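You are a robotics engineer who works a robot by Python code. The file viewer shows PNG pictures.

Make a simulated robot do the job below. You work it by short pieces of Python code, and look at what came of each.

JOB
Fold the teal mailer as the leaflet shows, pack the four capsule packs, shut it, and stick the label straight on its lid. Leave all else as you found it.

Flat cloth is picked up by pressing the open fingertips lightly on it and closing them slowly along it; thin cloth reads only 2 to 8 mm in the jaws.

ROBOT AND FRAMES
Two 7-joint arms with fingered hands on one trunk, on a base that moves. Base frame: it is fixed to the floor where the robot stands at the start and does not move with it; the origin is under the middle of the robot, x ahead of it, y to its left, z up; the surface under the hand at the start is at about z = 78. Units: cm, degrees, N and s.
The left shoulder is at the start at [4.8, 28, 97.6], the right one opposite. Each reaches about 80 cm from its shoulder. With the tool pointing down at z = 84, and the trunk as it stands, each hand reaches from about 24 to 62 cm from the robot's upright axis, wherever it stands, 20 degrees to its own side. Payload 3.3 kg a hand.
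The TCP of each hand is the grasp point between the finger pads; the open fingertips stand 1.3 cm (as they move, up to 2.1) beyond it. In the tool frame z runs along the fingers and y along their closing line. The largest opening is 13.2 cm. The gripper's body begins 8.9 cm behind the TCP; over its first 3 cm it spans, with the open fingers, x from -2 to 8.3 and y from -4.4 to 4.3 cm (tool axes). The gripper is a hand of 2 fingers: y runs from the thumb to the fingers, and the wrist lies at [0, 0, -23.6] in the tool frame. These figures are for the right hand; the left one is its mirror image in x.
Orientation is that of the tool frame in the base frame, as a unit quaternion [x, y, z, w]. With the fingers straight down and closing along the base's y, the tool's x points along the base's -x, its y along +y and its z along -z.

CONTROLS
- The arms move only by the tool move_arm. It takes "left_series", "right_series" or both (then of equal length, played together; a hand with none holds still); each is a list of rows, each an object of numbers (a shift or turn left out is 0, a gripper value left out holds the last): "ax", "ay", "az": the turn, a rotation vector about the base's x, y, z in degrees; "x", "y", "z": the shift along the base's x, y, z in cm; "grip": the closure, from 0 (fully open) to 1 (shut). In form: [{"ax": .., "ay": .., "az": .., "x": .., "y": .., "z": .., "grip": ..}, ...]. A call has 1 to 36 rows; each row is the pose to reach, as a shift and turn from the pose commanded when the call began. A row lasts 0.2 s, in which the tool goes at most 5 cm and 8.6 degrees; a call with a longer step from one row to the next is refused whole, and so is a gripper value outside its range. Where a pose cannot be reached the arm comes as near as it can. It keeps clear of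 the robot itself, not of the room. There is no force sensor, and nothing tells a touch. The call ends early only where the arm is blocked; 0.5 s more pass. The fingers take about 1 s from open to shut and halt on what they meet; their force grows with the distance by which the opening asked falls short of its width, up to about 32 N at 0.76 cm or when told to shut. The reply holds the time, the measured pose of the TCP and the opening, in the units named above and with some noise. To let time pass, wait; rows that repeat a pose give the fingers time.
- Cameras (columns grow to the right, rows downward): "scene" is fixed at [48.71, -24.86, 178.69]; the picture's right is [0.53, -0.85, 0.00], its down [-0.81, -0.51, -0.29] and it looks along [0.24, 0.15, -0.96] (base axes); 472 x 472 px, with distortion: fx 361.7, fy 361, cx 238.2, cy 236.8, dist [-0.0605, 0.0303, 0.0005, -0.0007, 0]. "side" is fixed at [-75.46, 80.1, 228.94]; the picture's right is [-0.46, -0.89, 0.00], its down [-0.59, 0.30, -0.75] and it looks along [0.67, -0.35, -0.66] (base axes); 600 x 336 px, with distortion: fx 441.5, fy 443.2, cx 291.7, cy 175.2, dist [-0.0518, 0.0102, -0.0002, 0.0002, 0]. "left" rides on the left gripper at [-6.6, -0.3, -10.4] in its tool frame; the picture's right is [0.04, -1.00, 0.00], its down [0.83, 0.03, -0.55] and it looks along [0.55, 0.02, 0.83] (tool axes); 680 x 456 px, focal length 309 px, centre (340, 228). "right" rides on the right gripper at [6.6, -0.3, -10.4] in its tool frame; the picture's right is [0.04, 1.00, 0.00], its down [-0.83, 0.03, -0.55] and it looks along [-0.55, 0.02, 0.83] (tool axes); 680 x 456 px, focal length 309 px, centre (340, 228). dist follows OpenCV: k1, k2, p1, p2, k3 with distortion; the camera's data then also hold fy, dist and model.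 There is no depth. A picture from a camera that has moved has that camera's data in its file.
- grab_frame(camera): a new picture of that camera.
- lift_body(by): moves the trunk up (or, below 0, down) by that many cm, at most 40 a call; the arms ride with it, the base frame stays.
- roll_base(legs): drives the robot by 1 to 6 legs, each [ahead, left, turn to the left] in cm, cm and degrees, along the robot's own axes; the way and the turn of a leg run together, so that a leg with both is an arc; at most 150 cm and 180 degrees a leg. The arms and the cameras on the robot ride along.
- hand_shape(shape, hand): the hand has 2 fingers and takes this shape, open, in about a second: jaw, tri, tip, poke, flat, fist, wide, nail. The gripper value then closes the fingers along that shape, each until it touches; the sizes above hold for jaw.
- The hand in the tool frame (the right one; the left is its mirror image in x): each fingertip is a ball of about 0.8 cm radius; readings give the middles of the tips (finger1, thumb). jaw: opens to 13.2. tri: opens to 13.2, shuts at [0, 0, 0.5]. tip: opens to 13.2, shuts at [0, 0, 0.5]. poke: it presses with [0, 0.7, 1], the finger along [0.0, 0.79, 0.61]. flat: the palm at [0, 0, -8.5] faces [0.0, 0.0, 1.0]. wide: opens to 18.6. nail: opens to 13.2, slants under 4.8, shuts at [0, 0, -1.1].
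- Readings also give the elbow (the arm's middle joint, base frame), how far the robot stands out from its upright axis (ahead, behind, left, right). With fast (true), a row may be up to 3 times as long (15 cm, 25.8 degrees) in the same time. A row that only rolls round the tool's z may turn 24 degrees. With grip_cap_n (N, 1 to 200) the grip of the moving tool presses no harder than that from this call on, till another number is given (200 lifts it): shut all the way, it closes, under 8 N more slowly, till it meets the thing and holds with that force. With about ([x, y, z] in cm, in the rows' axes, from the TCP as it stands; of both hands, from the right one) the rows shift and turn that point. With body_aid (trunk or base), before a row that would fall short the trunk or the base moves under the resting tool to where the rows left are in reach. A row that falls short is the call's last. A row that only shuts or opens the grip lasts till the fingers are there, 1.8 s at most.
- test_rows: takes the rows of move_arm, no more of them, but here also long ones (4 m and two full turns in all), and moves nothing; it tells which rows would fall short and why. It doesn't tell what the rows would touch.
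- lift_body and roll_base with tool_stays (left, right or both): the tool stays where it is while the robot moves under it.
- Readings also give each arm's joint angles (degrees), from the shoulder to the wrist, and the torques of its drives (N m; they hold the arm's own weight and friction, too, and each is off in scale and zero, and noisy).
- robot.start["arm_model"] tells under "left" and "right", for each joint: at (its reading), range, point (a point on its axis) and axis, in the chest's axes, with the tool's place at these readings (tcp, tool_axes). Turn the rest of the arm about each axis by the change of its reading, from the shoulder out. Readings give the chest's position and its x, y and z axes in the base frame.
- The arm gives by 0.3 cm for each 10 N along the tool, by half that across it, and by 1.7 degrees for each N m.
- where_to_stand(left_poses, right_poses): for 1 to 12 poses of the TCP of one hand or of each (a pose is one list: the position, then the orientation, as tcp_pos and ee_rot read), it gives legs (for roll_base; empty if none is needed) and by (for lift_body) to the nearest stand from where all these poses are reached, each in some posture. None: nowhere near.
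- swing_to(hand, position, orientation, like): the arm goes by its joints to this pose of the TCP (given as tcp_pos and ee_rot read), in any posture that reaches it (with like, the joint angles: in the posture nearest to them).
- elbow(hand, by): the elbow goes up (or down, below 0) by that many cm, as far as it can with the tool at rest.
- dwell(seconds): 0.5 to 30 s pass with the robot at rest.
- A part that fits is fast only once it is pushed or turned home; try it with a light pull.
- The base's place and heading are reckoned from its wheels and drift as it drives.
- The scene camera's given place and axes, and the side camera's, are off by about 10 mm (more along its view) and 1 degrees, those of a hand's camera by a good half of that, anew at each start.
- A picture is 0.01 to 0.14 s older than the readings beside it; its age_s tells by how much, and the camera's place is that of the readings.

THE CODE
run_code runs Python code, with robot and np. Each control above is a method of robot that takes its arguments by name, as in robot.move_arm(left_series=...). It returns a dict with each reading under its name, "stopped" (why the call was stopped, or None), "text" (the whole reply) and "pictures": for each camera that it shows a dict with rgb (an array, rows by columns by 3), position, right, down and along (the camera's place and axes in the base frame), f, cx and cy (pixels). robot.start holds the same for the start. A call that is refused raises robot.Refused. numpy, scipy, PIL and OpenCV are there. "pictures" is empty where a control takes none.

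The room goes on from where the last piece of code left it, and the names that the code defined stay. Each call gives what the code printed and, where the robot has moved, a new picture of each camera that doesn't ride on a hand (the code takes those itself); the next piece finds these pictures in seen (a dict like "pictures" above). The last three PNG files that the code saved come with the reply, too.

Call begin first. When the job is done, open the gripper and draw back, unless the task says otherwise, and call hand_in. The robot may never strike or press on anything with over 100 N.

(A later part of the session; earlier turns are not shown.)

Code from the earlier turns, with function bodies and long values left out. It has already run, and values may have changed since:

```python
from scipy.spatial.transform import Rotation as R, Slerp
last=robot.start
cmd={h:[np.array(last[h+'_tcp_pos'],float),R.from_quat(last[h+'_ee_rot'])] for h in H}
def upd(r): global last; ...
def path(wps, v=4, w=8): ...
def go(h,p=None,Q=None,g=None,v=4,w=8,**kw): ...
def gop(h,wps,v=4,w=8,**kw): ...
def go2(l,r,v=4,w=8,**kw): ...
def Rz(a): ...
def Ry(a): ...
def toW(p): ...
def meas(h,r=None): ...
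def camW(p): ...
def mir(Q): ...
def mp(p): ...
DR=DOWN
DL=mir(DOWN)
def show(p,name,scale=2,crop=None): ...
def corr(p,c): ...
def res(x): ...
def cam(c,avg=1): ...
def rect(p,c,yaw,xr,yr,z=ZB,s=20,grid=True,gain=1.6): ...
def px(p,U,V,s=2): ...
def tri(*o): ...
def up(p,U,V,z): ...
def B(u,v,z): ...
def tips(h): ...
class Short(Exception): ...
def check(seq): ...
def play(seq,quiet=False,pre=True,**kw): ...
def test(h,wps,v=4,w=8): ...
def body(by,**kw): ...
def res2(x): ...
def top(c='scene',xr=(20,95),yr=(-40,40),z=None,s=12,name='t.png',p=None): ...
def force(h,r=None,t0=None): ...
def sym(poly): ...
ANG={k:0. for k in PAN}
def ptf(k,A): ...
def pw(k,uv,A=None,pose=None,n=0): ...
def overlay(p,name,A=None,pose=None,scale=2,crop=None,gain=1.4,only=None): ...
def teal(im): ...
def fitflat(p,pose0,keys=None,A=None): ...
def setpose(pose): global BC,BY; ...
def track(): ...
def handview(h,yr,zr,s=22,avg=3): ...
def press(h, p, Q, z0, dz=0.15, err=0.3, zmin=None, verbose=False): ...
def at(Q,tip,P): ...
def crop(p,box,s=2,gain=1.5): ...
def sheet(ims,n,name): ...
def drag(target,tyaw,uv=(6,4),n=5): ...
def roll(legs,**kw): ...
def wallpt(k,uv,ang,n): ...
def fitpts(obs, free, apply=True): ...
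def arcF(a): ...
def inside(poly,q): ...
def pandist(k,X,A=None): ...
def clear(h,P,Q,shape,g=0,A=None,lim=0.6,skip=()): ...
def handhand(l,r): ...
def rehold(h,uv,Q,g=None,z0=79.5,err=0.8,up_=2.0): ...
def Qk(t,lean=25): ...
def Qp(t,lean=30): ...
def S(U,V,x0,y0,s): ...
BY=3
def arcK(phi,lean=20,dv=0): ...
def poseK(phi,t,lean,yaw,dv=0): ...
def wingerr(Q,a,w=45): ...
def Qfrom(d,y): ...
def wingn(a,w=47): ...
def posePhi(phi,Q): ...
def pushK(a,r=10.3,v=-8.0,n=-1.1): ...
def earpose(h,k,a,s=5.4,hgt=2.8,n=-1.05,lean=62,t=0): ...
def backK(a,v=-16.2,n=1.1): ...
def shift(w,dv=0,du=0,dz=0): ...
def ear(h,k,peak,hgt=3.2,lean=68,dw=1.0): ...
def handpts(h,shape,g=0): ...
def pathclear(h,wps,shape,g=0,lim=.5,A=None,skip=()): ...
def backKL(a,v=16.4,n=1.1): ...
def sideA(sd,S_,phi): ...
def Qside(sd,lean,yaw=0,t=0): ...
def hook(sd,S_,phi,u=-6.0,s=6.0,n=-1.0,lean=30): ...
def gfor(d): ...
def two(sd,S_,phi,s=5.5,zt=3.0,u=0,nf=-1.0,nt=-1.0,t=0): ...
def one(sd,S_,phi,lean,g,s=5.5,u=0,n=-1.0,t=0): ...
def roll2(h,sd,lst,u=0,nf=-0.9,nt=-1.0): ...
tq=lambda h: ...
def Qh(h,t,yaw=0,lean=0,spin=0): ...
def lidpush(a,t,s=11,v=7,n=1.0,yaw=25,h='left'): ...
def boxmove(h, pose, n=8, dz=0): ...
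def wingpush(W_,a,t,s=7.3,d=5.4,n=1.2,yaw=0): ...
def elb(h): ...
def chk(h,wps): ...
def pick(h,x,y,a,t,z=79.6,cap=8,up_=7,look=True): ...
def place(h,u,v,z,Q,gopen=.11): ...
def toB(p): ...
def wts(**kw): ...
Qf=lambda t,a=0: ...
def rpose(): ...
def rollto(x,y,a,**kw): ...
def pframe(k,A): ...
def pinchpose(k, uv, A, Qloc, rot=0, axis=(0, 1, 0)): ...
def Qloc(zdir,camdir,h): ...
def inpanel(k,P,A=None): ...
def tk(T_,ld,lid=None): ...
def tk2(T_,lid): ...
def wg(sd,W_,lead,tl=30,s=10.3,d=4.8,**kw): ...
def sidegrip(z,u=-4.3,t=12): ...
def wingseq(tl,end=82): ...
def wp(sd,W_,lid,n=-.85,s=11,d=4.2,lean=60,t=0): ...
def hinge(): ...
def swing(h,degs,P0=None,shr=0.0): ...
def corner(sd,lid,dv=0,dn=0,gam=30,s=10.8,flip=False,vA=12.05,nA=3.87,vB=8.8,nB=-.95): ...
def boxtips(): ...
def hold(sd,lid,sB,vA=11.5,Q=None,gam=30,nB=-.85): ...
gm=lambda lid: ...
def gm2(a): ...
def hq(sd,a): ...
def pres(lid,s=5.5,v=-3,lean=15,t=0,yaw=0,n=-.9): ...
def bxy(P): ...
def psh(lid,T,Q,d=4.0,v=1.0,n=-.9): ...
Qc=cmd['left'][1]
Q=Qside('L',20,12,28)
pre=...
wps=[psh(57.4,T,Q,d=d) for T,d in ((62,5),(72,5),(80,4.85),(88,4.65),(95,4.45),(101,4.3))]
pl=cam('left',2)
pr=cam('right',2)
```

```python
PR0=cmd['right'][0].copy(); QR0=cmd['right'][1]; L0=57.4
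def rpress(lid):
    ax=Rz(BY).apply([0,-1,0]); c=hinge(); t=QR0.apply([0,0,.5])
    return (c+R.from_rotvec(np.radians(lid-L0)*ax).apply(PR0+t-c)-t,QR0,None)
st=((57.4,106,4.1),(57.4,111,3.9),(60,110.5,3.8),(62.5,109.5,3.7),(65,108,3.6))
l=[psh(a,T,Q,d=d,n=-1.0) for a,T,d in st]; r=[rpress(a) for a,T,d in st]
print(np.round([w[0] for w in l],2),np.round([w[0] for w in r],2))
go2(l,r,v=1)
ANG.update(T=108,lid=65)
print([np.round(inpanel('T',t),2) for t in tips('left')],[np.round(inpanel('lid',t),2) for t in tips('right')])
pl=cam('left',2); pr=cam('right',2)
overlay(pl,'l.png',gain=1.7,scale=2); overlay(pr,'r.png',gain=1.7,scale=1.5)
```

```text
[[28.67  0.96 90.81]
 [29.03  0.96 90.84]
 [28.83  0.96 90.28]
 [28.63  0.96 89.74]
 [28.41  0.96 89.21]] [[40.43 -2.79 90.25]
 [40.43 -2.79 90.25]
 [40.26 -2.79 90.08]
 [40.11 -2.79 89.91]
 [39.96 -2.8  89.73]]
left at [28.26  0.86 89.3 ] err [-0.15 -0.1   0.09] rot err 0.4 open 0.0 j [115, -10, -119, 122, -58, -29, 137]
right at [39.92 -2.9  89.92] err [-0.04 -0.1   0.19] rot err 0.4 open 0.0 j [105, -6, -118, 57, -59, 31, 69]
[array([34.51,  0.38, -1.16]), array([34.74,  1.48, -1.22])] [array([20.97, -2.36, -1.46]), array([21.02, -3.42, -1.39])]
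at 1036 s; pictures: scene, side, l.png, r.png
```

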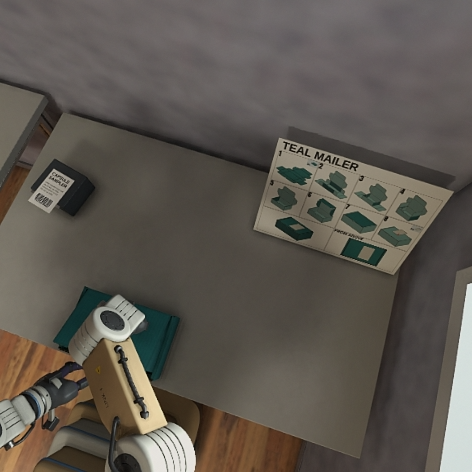

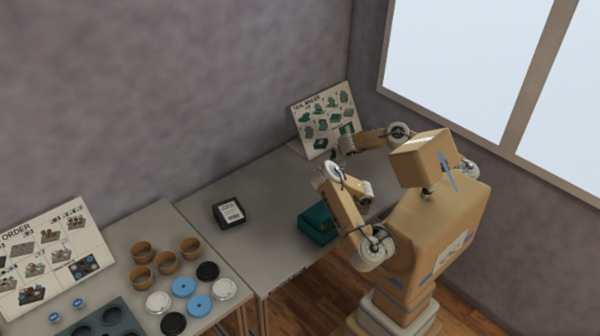

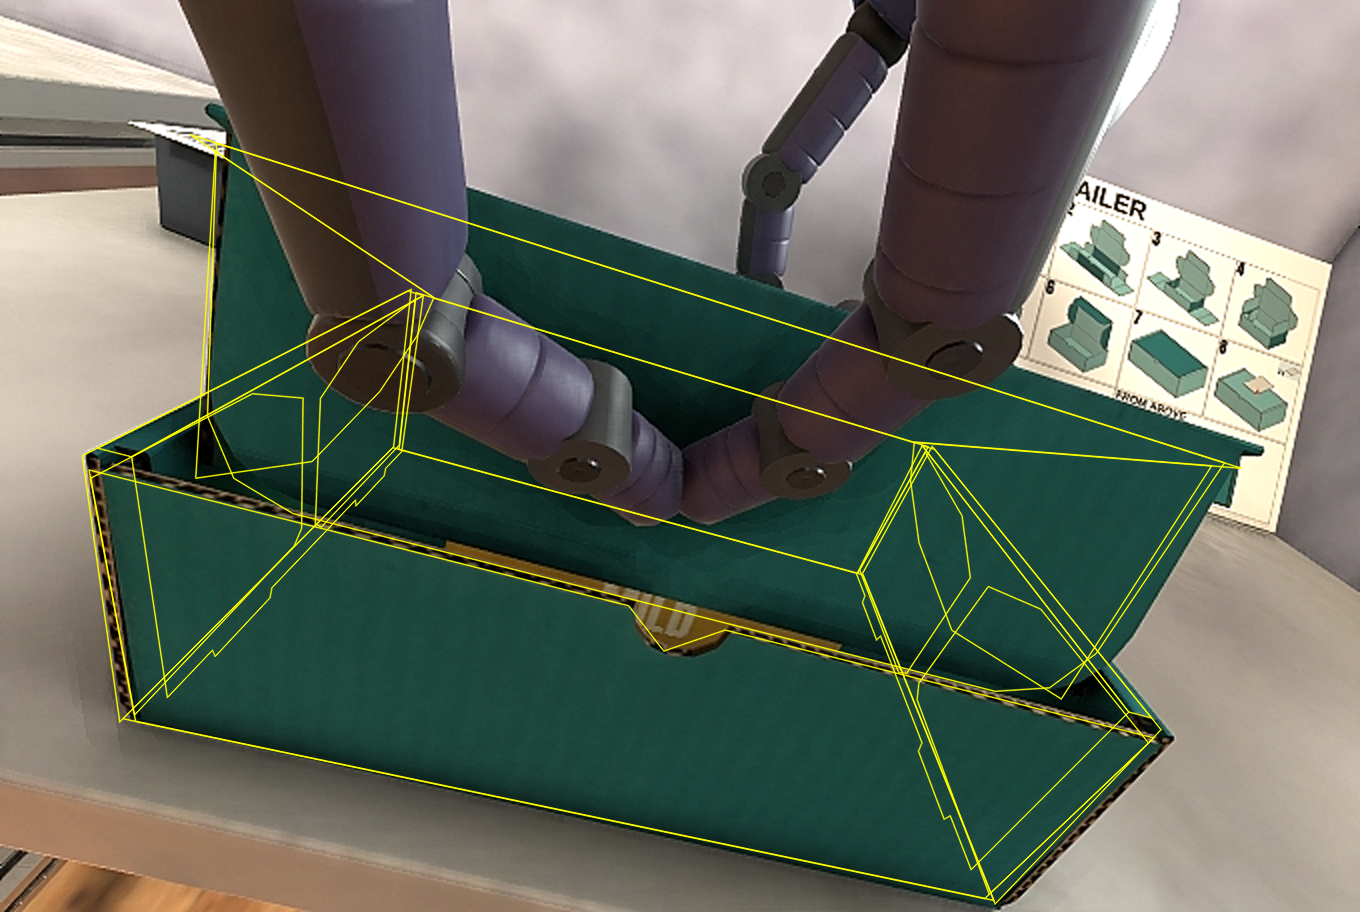

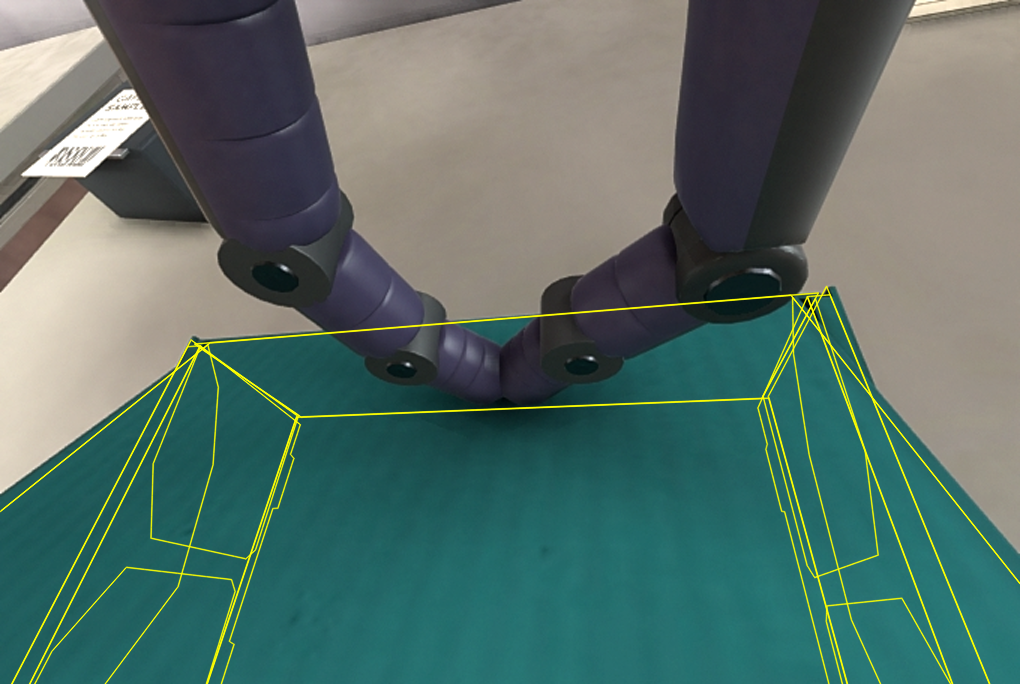

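```python
st=((67,106.5,3.5,68),(69,105,3.35,71),(71,103,3.2,73.5))
l=[psh(a,T,Q,d=d,n=-1.05) for a,T,d,b in st]; r=[rpress(b) for a,T,d,b in st]
print(np.round([w[0] for w in l],2),np.round([w[0] for w in r],2))
go2(l,r,v=1)
ANG.update(T=103,lid=71)
print([np.round(inpanel('T',t),2) for t in tips('left')],[np.round(inpanel('lid',t),2) for t in tips('right')],tips('left'))
pl=cam('left',2); pr=cam('right',2)
overlay(pl,'l.png',gain=1.7,scale=2); overlay(pr,'r.png',gain=1.7,scale=1.5)
```

```text
[[28.19  0.95 88.81]
 [28.04  0.95 88.45]
 [27.88  0.95 88.09]] [[39.8  -2.8  89.51]
 [39.65 -2.8  89.28]
 [39.53 -2.8  89.08]]
left at [27.69  0.92 88.13] err [-0.19 -0.03  0.04] rot err 0.4 open 0.0 j [113, -12, -120, 122, -58, -32, 138]
right at [39.39 -2.82 89.33] err [-0.14 -0.02  0.25] rot err 0.2 open 0.0 j [104, -5, -117, 59, -59, 30, 69]
[array([34.16,  0.46, -1.24]), array([34.39,  1.55, -1.31])] [array([21.17, -2.18, -1.37]), array([21.16, -3.34, -1.21])] [[27.97  0.29 87.83]
 [27.86  1.38 87.61]]
at 1037 s; pictures: scene, side, l.png, r.png
```

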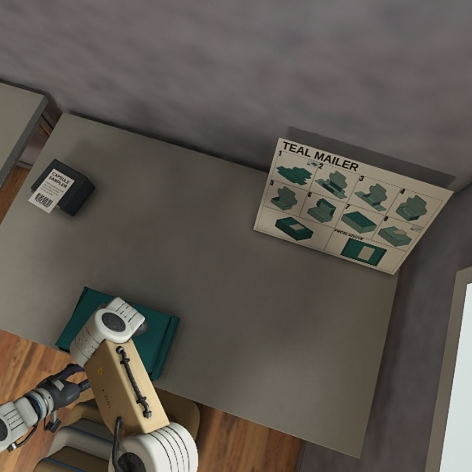

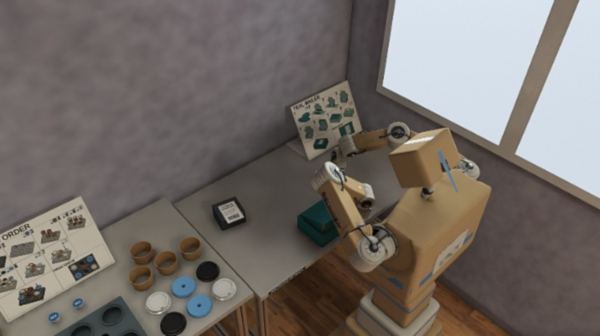

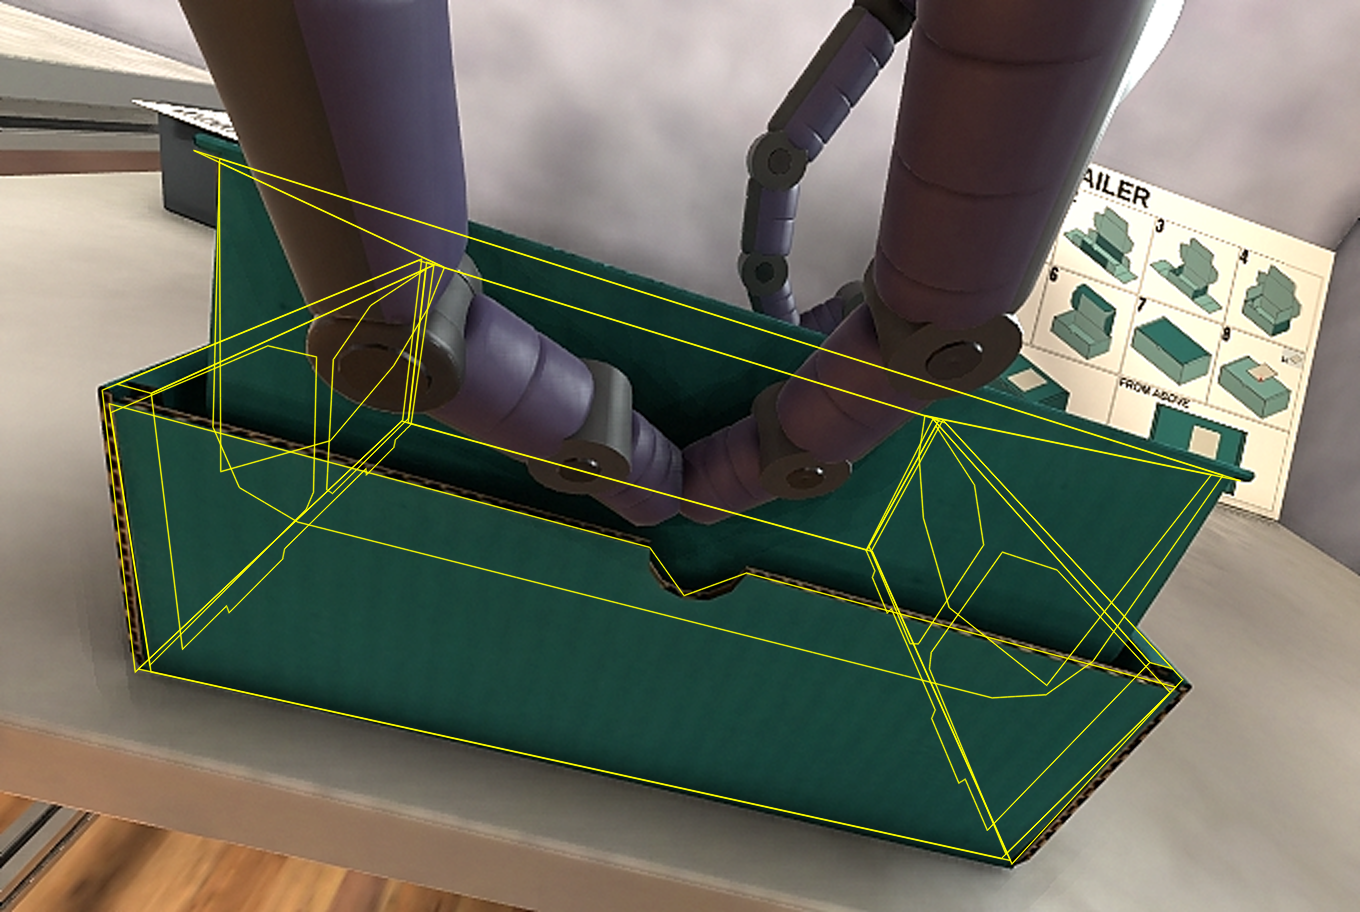

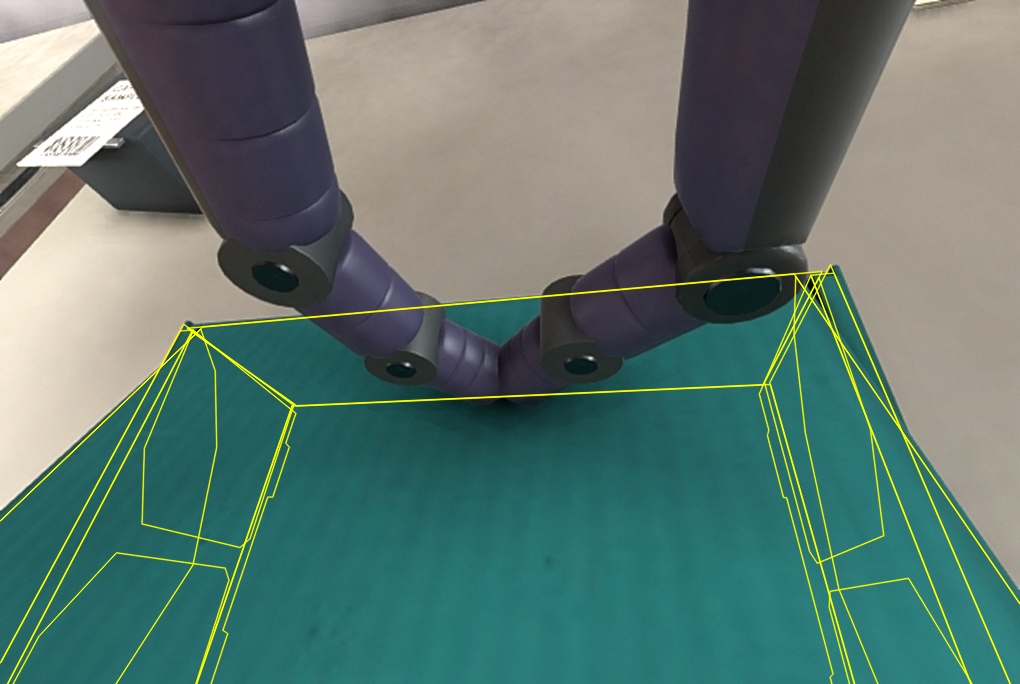

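```python
Q2=Qside('L',22,10,22)
def lp(lid,s=13.3,v=2.5,n=-1.15,Q=Q2): return (pw('lid',(15.75+s,v),dict(ANG,lid=lid),n=n)[0]-Q.apply([0,0,.5]),Q,None)
p=cmd['left'][0]
ANG.update(T=100)
wps=[(p+[-1.6,0,0.3],None,None),(p+[-1.2,1.5,5.8],Q2,None),lp(60),lp(69)]
print(chk('left',wps+[lp(80),lp(90)]),pathclear('left',wps[:3],'jaw',1,lim=.8),[handhand((w[0],Q2,'jaw',1),(*cmd['right'],'jaw',1)) for w in (lp(60),lp(70),lp(80))])
```

```text
True {} [(3.6, 'f1prox', 'cam'), (4.5, 'f1prox', 'cam'), (5.9, 'f1prox', 'cam')]
at 1037 s; pictures: scene, side
```

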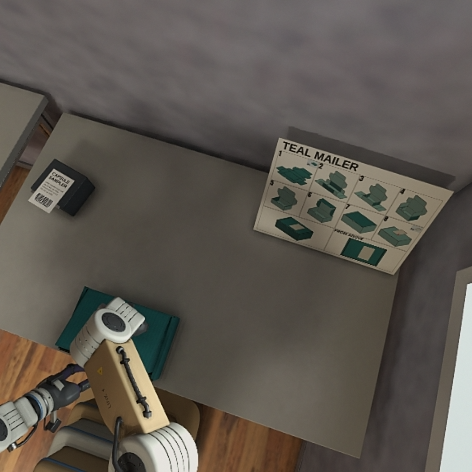

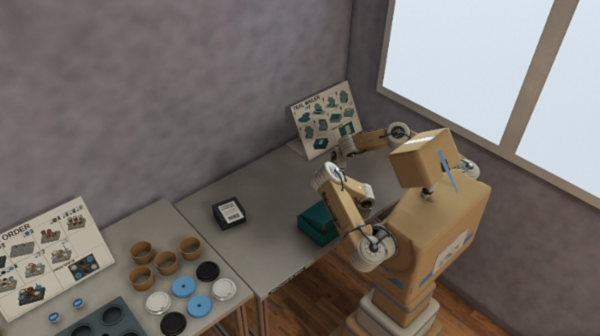

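```python
gop('left',wps,v=1.5)
gop('left',[lp(73),lp(77),lp(80)],v=0.8)
ANG.update(lid=80,T=94)
print([np.round(inpanel('lid',t),2) for t in tips('left')])
pl=cam('left',2); pr=cam('right',2)
overlay(pl,'l.png',gain=1.7,scale=2); overlay(pr,'r.png',gain=1.7,scale=1.5)
```

```text
left at [31.54  2.45 92.28] err [-0.19 -0.09  0.19] rot err 0.3 open 0.0 j [113, 8, -113, 119, -54, -20, 115]
left at [30.85  2.5  89.78] err [-0.02 -0.02  0.1 ] rot err 0.3 open 0.0 j [109, 6, -114, 119, -53, -25, 115]
[array([29.11,  1.97, -1.39]), array([29.12,  3.05, -1.12])]
at 1042 s; pictures: scene, side, l.png, r.png
```

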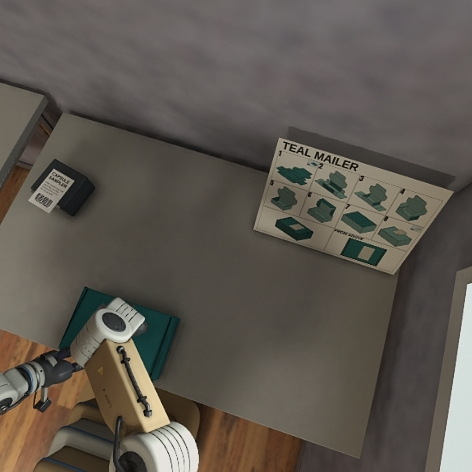

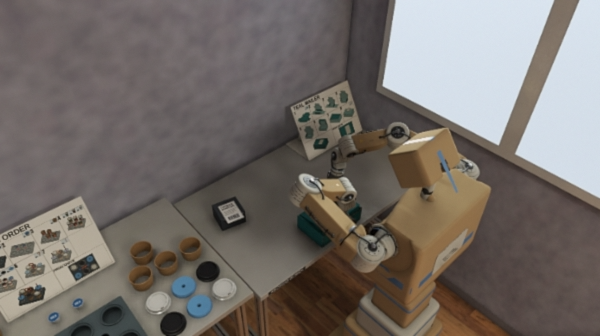

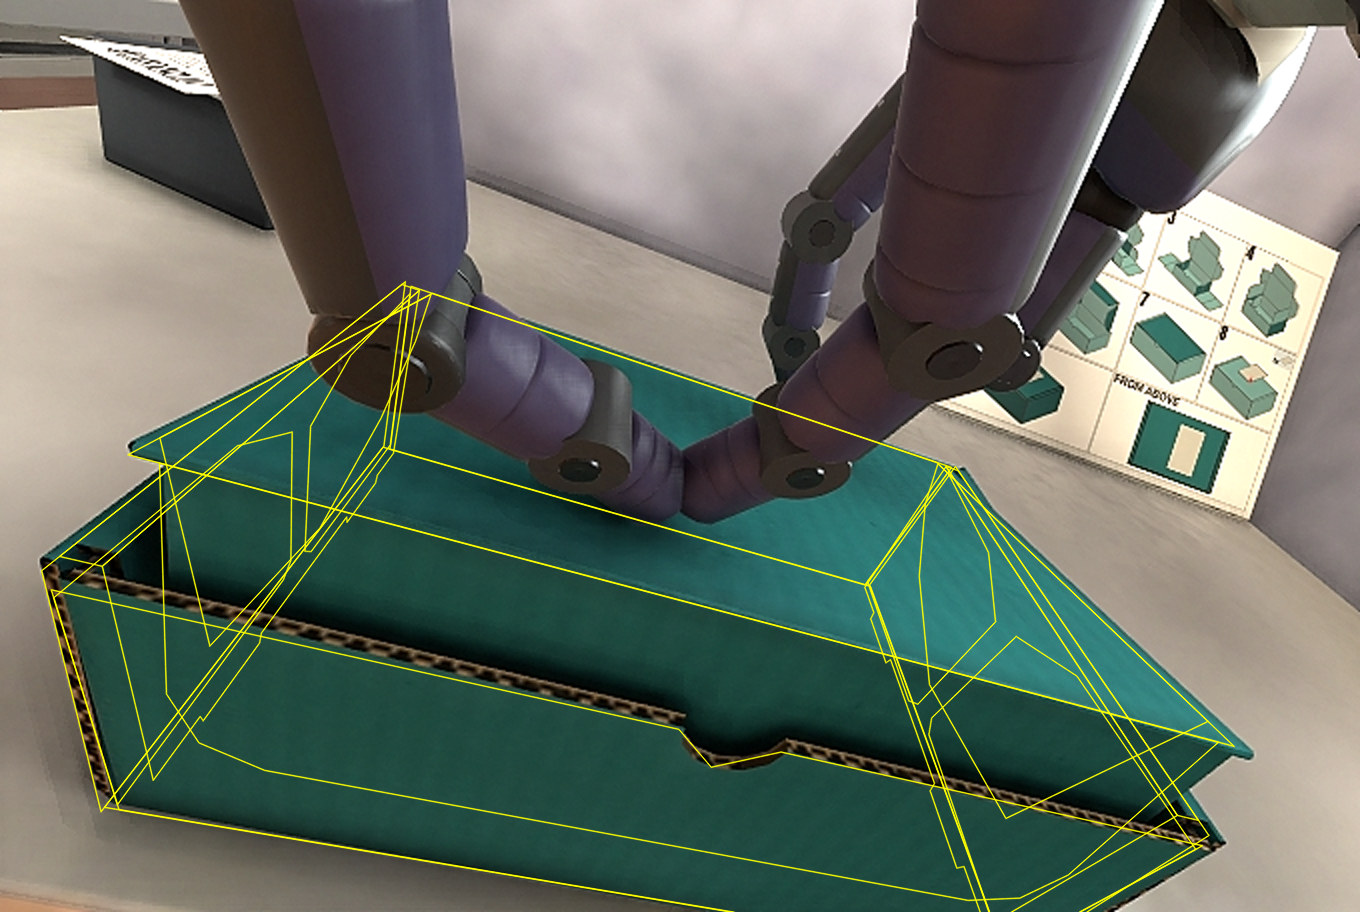

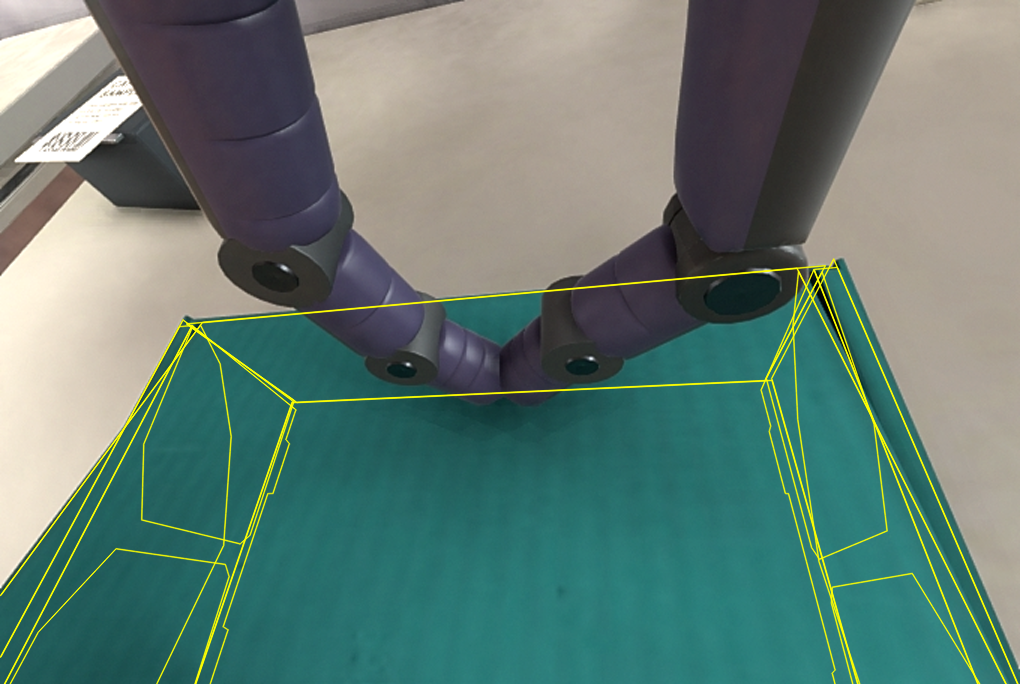

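```python
go('right',cmd['right'][0]+[0,-2,5],v=2)
for a in (83,86,88,89,90,91):
    w=lp(a); go('left',w[0],w[1],v=0.6,quiet=True); print(a,np.round(meas('left')[0]-w[0],2),np.round(tips('left')[:,2],2),last['left_joint torques'])
ANG.update(lid=90.5,T=88)
pl=cam('left',2); pr=cam('right',2)
overlay(pl,'l.png',gain=1.7,scale=2,only=['lid','F']); overlay(pr,'r.png',gain=1.7,scale=1.5,only=['lid','F'])
```

```text
right at [39.3  -4.83 94.12] err [-0.23 -0.03  0.04] rot err 0.2 open 0.0 j [110, -1, -114, 64, -63, 32, 69]
83 [-0.11  0.06  0.18] [88.88 88.61] [10.95, -0.31, 4.94, 0.19, 0.1, -0.06, -0.05]
86 [-0.13  0.04  0.21] [88.22 87.96] [10.89, 0.79, 5.05, 0.32, 0.11, 0.02, -0.11]
88 [-0.   -0.07  0.04] [87.59 87.32] [11.32, 0.15, 4.91, -0.19, 0.03, -0.25, -0.08]
89 [ 0.01 -0.06  0.08] [87.4  87.13] [11.1, -0.19, 5.12, -0.46, 0.05, -0.38, -0.09]
90 [-0.14  0.07  0.1 ] [87.19 86.93] [10.6, -0.67, 5.33, -0.08, 0.27, -0.1, -0.1]
91 [ 0.03 -0.06  0.27] [87.12 86.85] [10.88, 0.22, 5.16, -0.5, 0.21, -0.3, -0.09]
at 1046 s; pictures: scene, side, l.png, r.png
```

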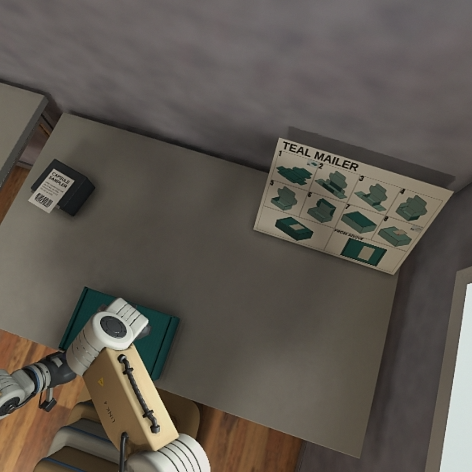

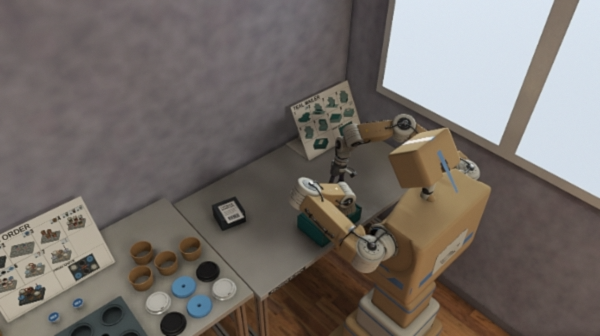

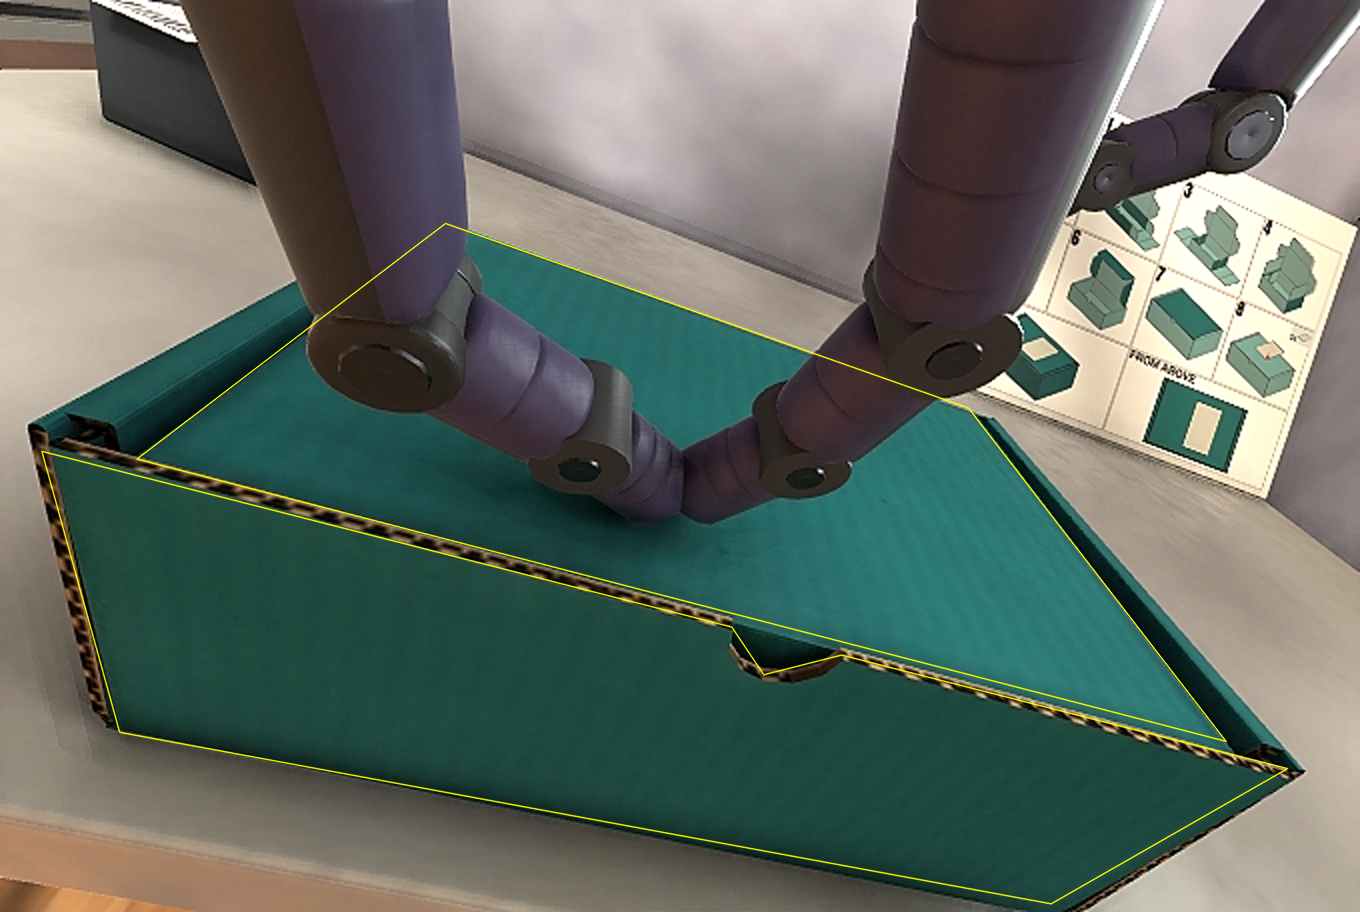

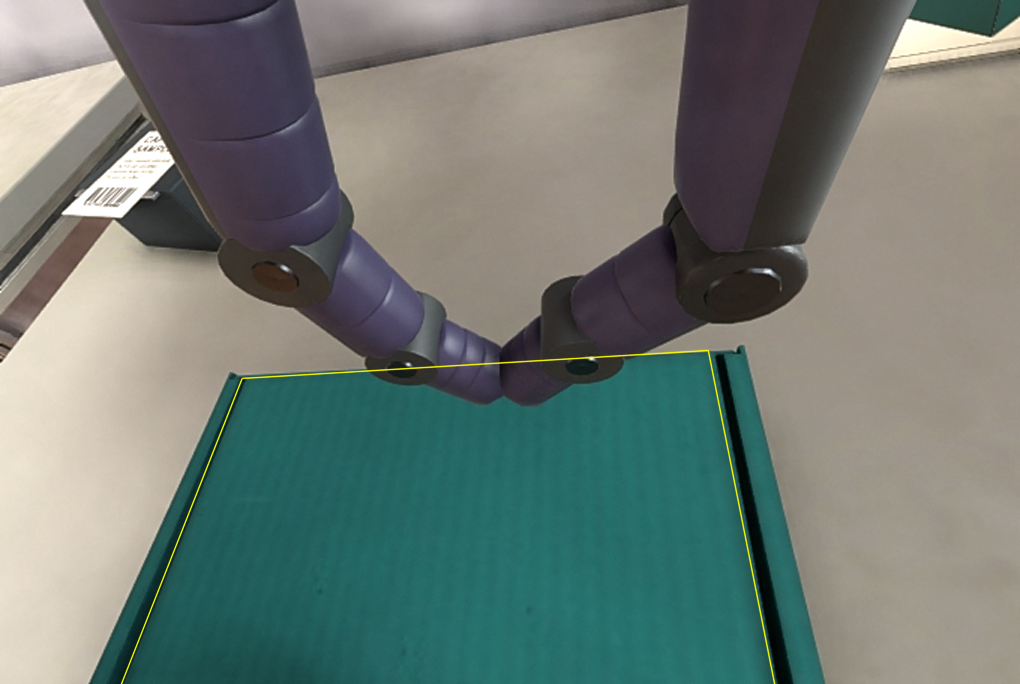

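```python
for a in (92,93):
    w=lp(a); go('left',w[0],w[1],v=0.6,quiet=True); e=meas('left')[0]-w[0]; print(a,np.round(e,2),np.round(tips('left')[:,2],2),last['left_joint torques'])
    if e[2]>0.4: break
upd(robot.dwell(seconds=2))
pl0=cam('left',2)
go('left',cmd['left'][0]+[0,0,0.6],v=0.3)
go('left',cmd['left'][0]+[0,0,3.5],v=1)
upd(robot.dwell(seconds=2))
pl=cam('left',2); pr=cam('right',2)
overlay(pl0,'l0.png',gain=1.7,scale=1.5,only=['lid','F']); overlay(pl,'l.png',gain=1.7,scale=2,only=['lid','F'])
```

```text
92 [ 0.02 -0.08  0.33] [86.95 86.68] [9.03, -1.12, 4.4, 0.61, 0.4, 0.56, -0.13]
93 [-0.08  0.17  0.36] [86.77 86.66] [7.81, -1.16, 3.63, 1.15, 0.4, 1.53, -0.11]
left at [30.34  2.53 87.57] err [-0.15  0.02  0.29] rot err 0.2 open 0.0 j [106, 5, -117, 118, -51, -29, 114]
left at [30.33  2.54 90.95] err [-0.16  0.02  0.17] rot err 0.2 open 0.0 j [111, 6, -113, 121, -54, -24, 117]
at 1054 s; pictures: scene, side, l0.png, l.png
```

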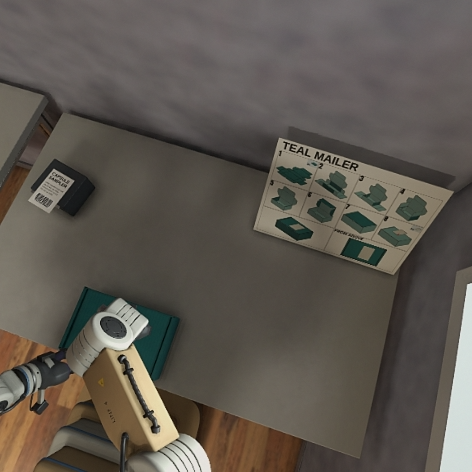

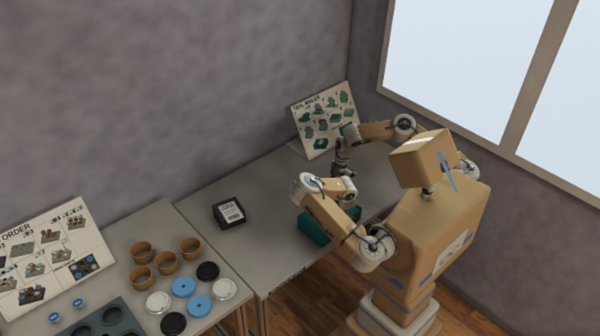

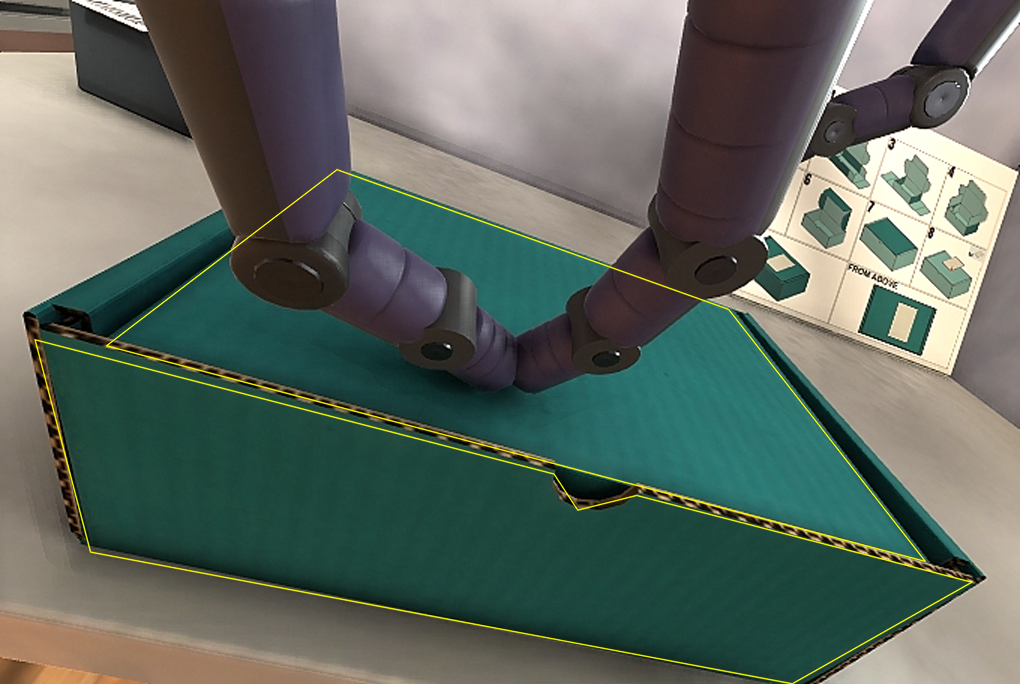

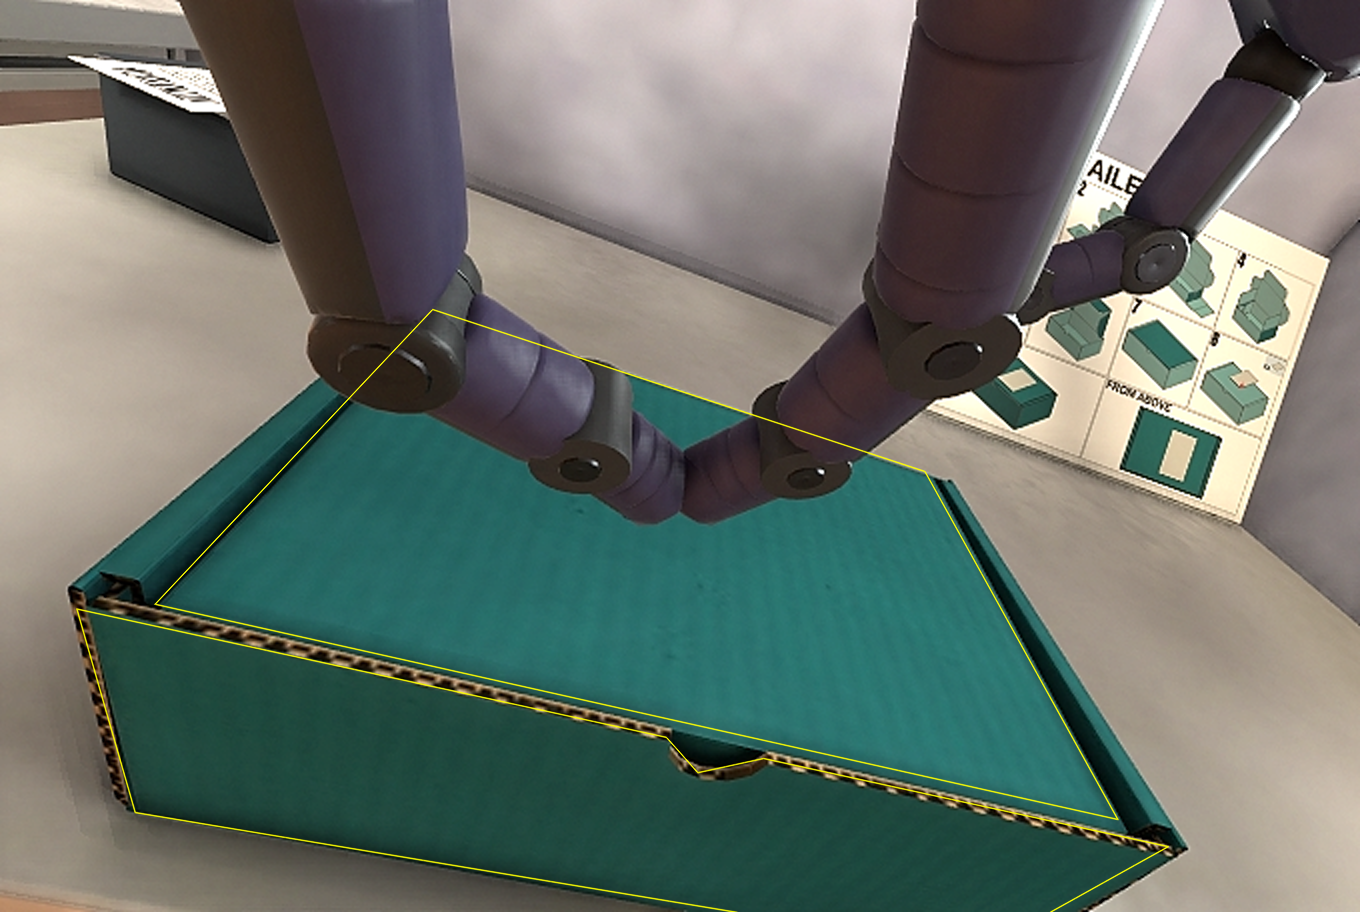

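```python
l=[((33,12,97),Qside('L',15,15,15),None),((38,26,100),Rz(-10)*Ry(-20)*DL,0.0)]
r=[((40,-14,98),cmd['right'][1],None),((40,-28,101),Rz(-10)*Ry(-20)*DR,0.0)]
print(check(path({'left':l,'right':r},3,8)))
go2(l,r,v=3)
upd(robot.dwell(seconds=1))
pl=cam('left',3); pr=cam('right',3); ps=cam('scene',3)
overlay(pl,'l.png',gain=1.3,scale=2,only=['lid','F']); overlay(pr,'r.png',gain=1.3,scale=2,only=['lid','F']); overlay(ps,'s.png',scale=5,crop=(10,260,210,400),gain=1.9,only=['lid'])
```

```text
(True, 'every row is in reach')
left at [ 37.76  25.92 100.26] err [-0.24 -0.08  0.26] rot err 0.6 open 13.11 j [130, 37, -121, 112, -63, 8, 63]
right at [ 39.71 -28.12 101.03] err [-0.29 -0.12  0.03] rot err 0.5 open 13.21 j [127, 34, -116, 105, -73, 6, 79]
at 1057 s; pictures: scene, side, l.png, r.png, s.png
```

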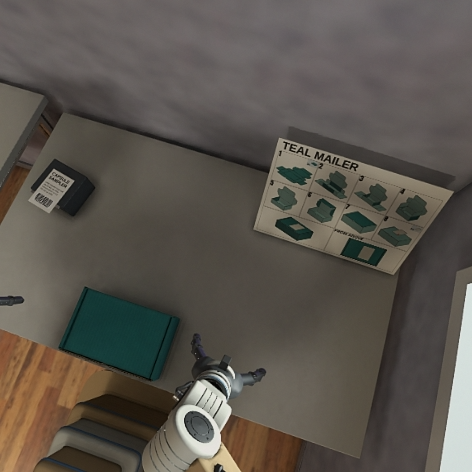

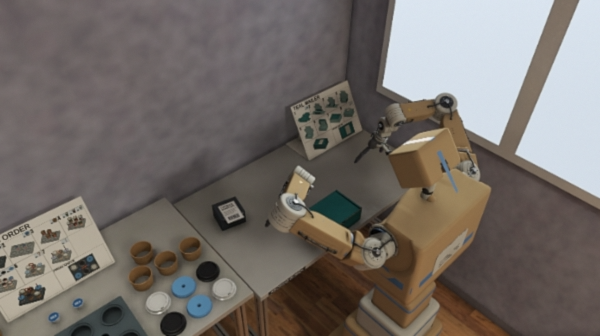

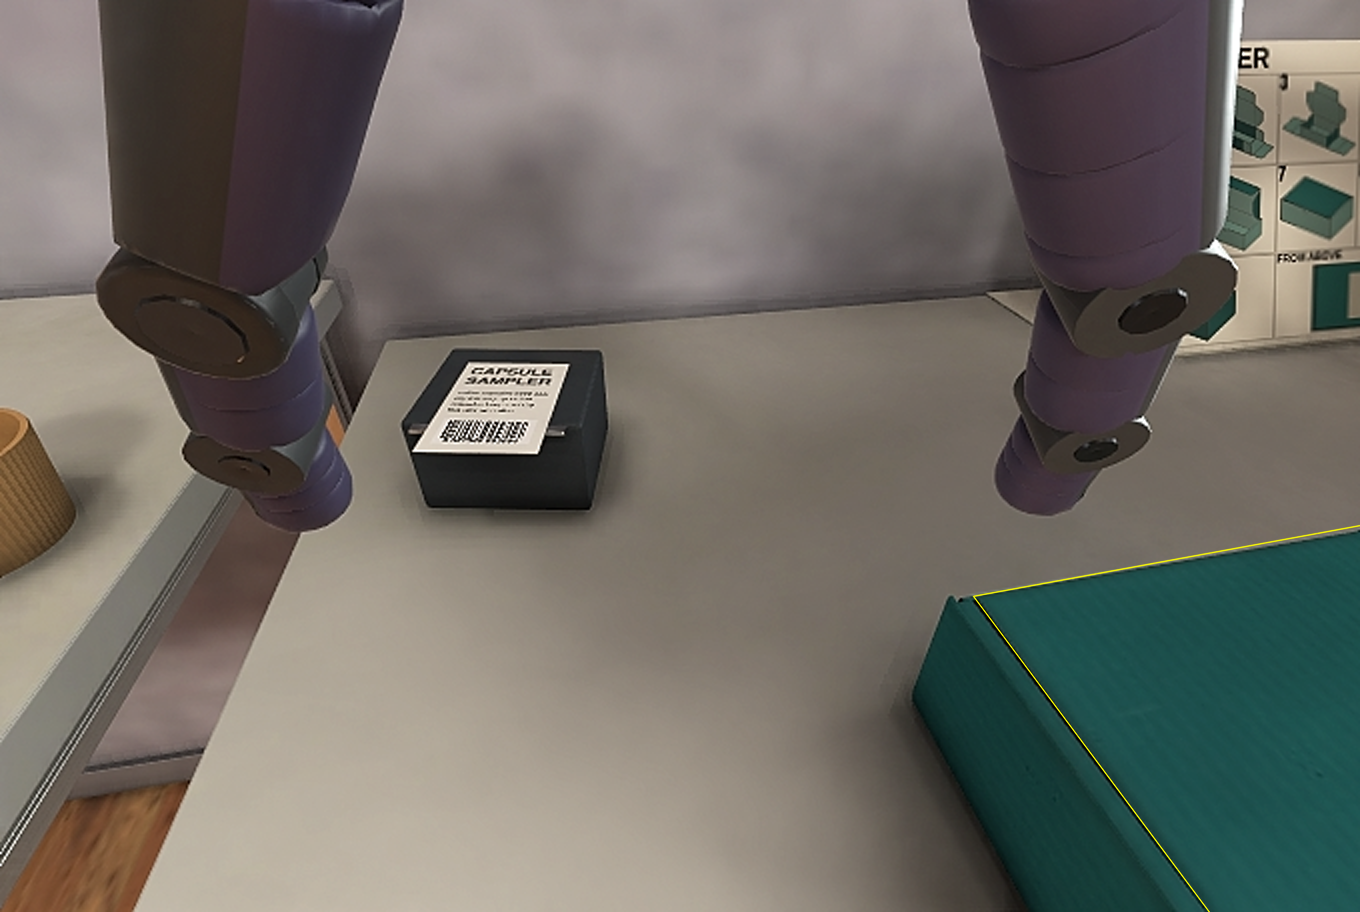

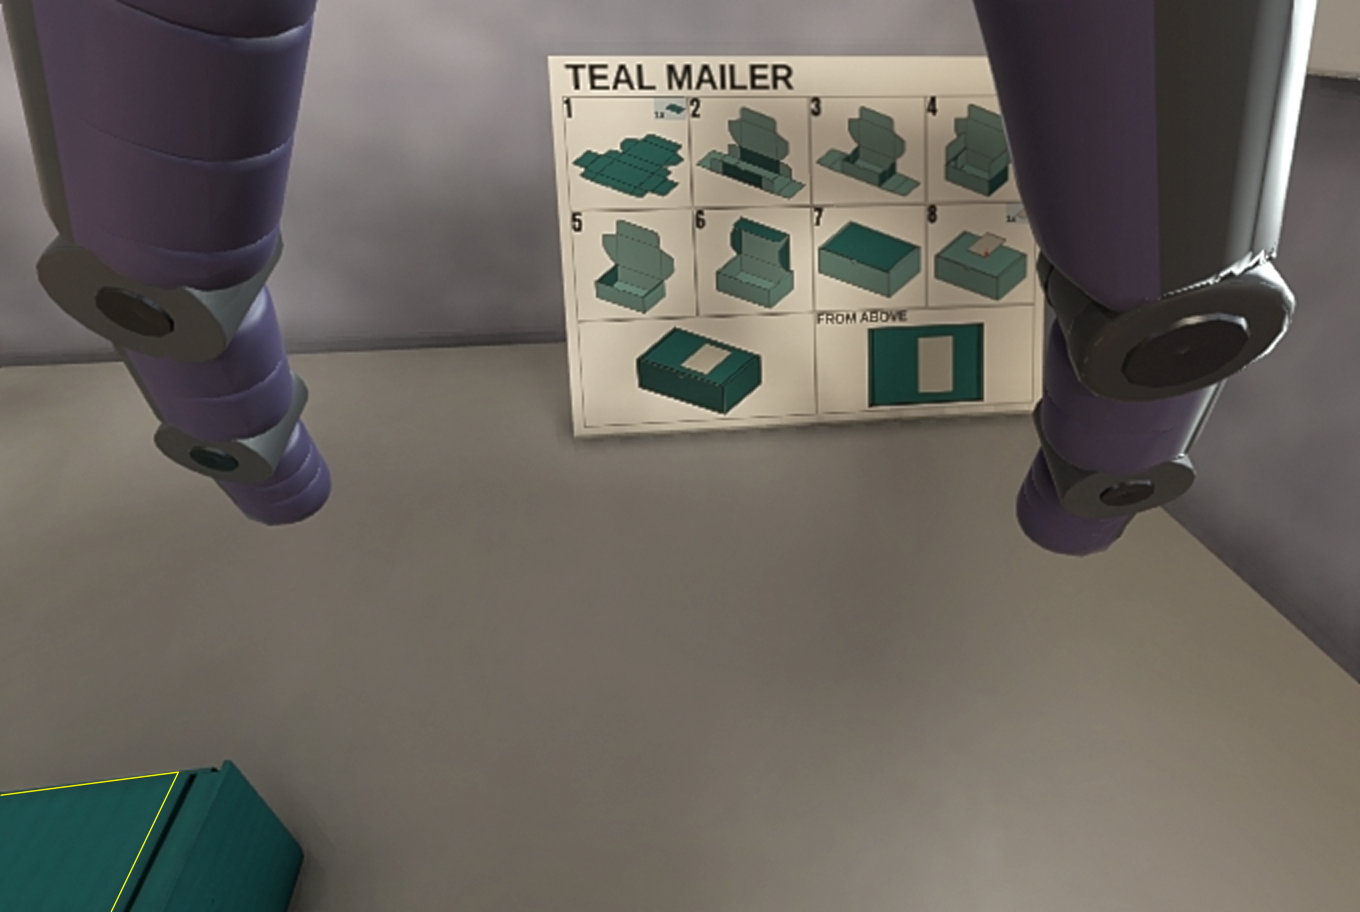

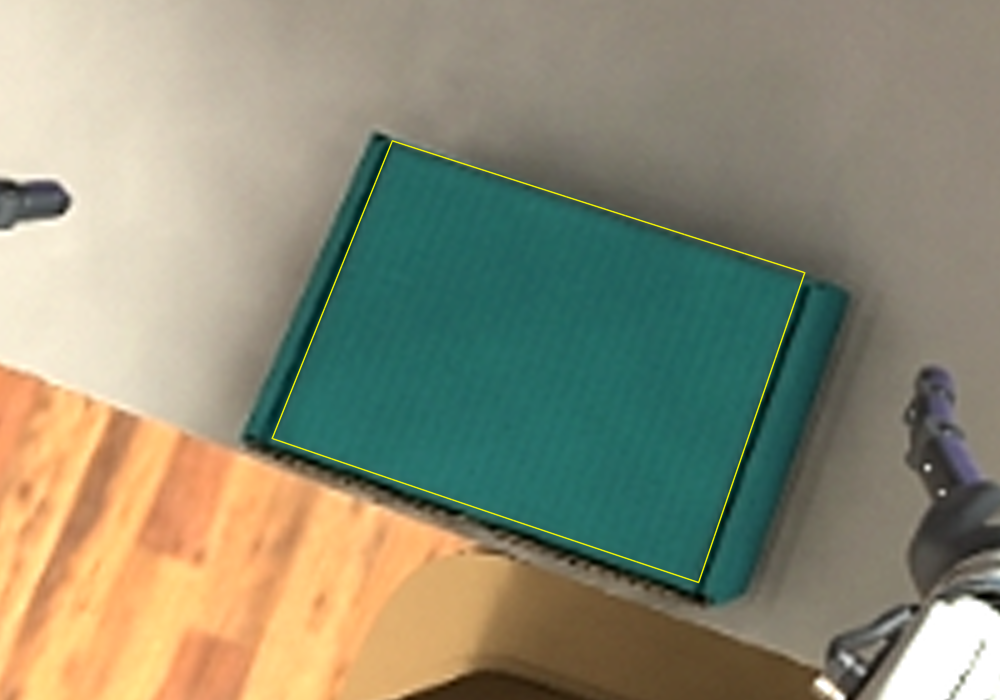

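```python
rollto(0,0,0)
print(cmd['left'][0],cmd['right'][0])
l=[((55,30,95),Rz(-12.6)*Ry(-10)*DL,None)]
r=[((66,-47,92),Rz(-15)*Ry(-35)*DR,None)]
print(check(path({'left':l,'right':r},3,8)))
```

```text
robot [-0.02  0.15] 0.10000000000000142 None
[ 45.28  26.32 100.21] [ 47.48 -27.69 100.95]
(True, 'every row is in reach')
at 1059 s; pictures: scene, side
```

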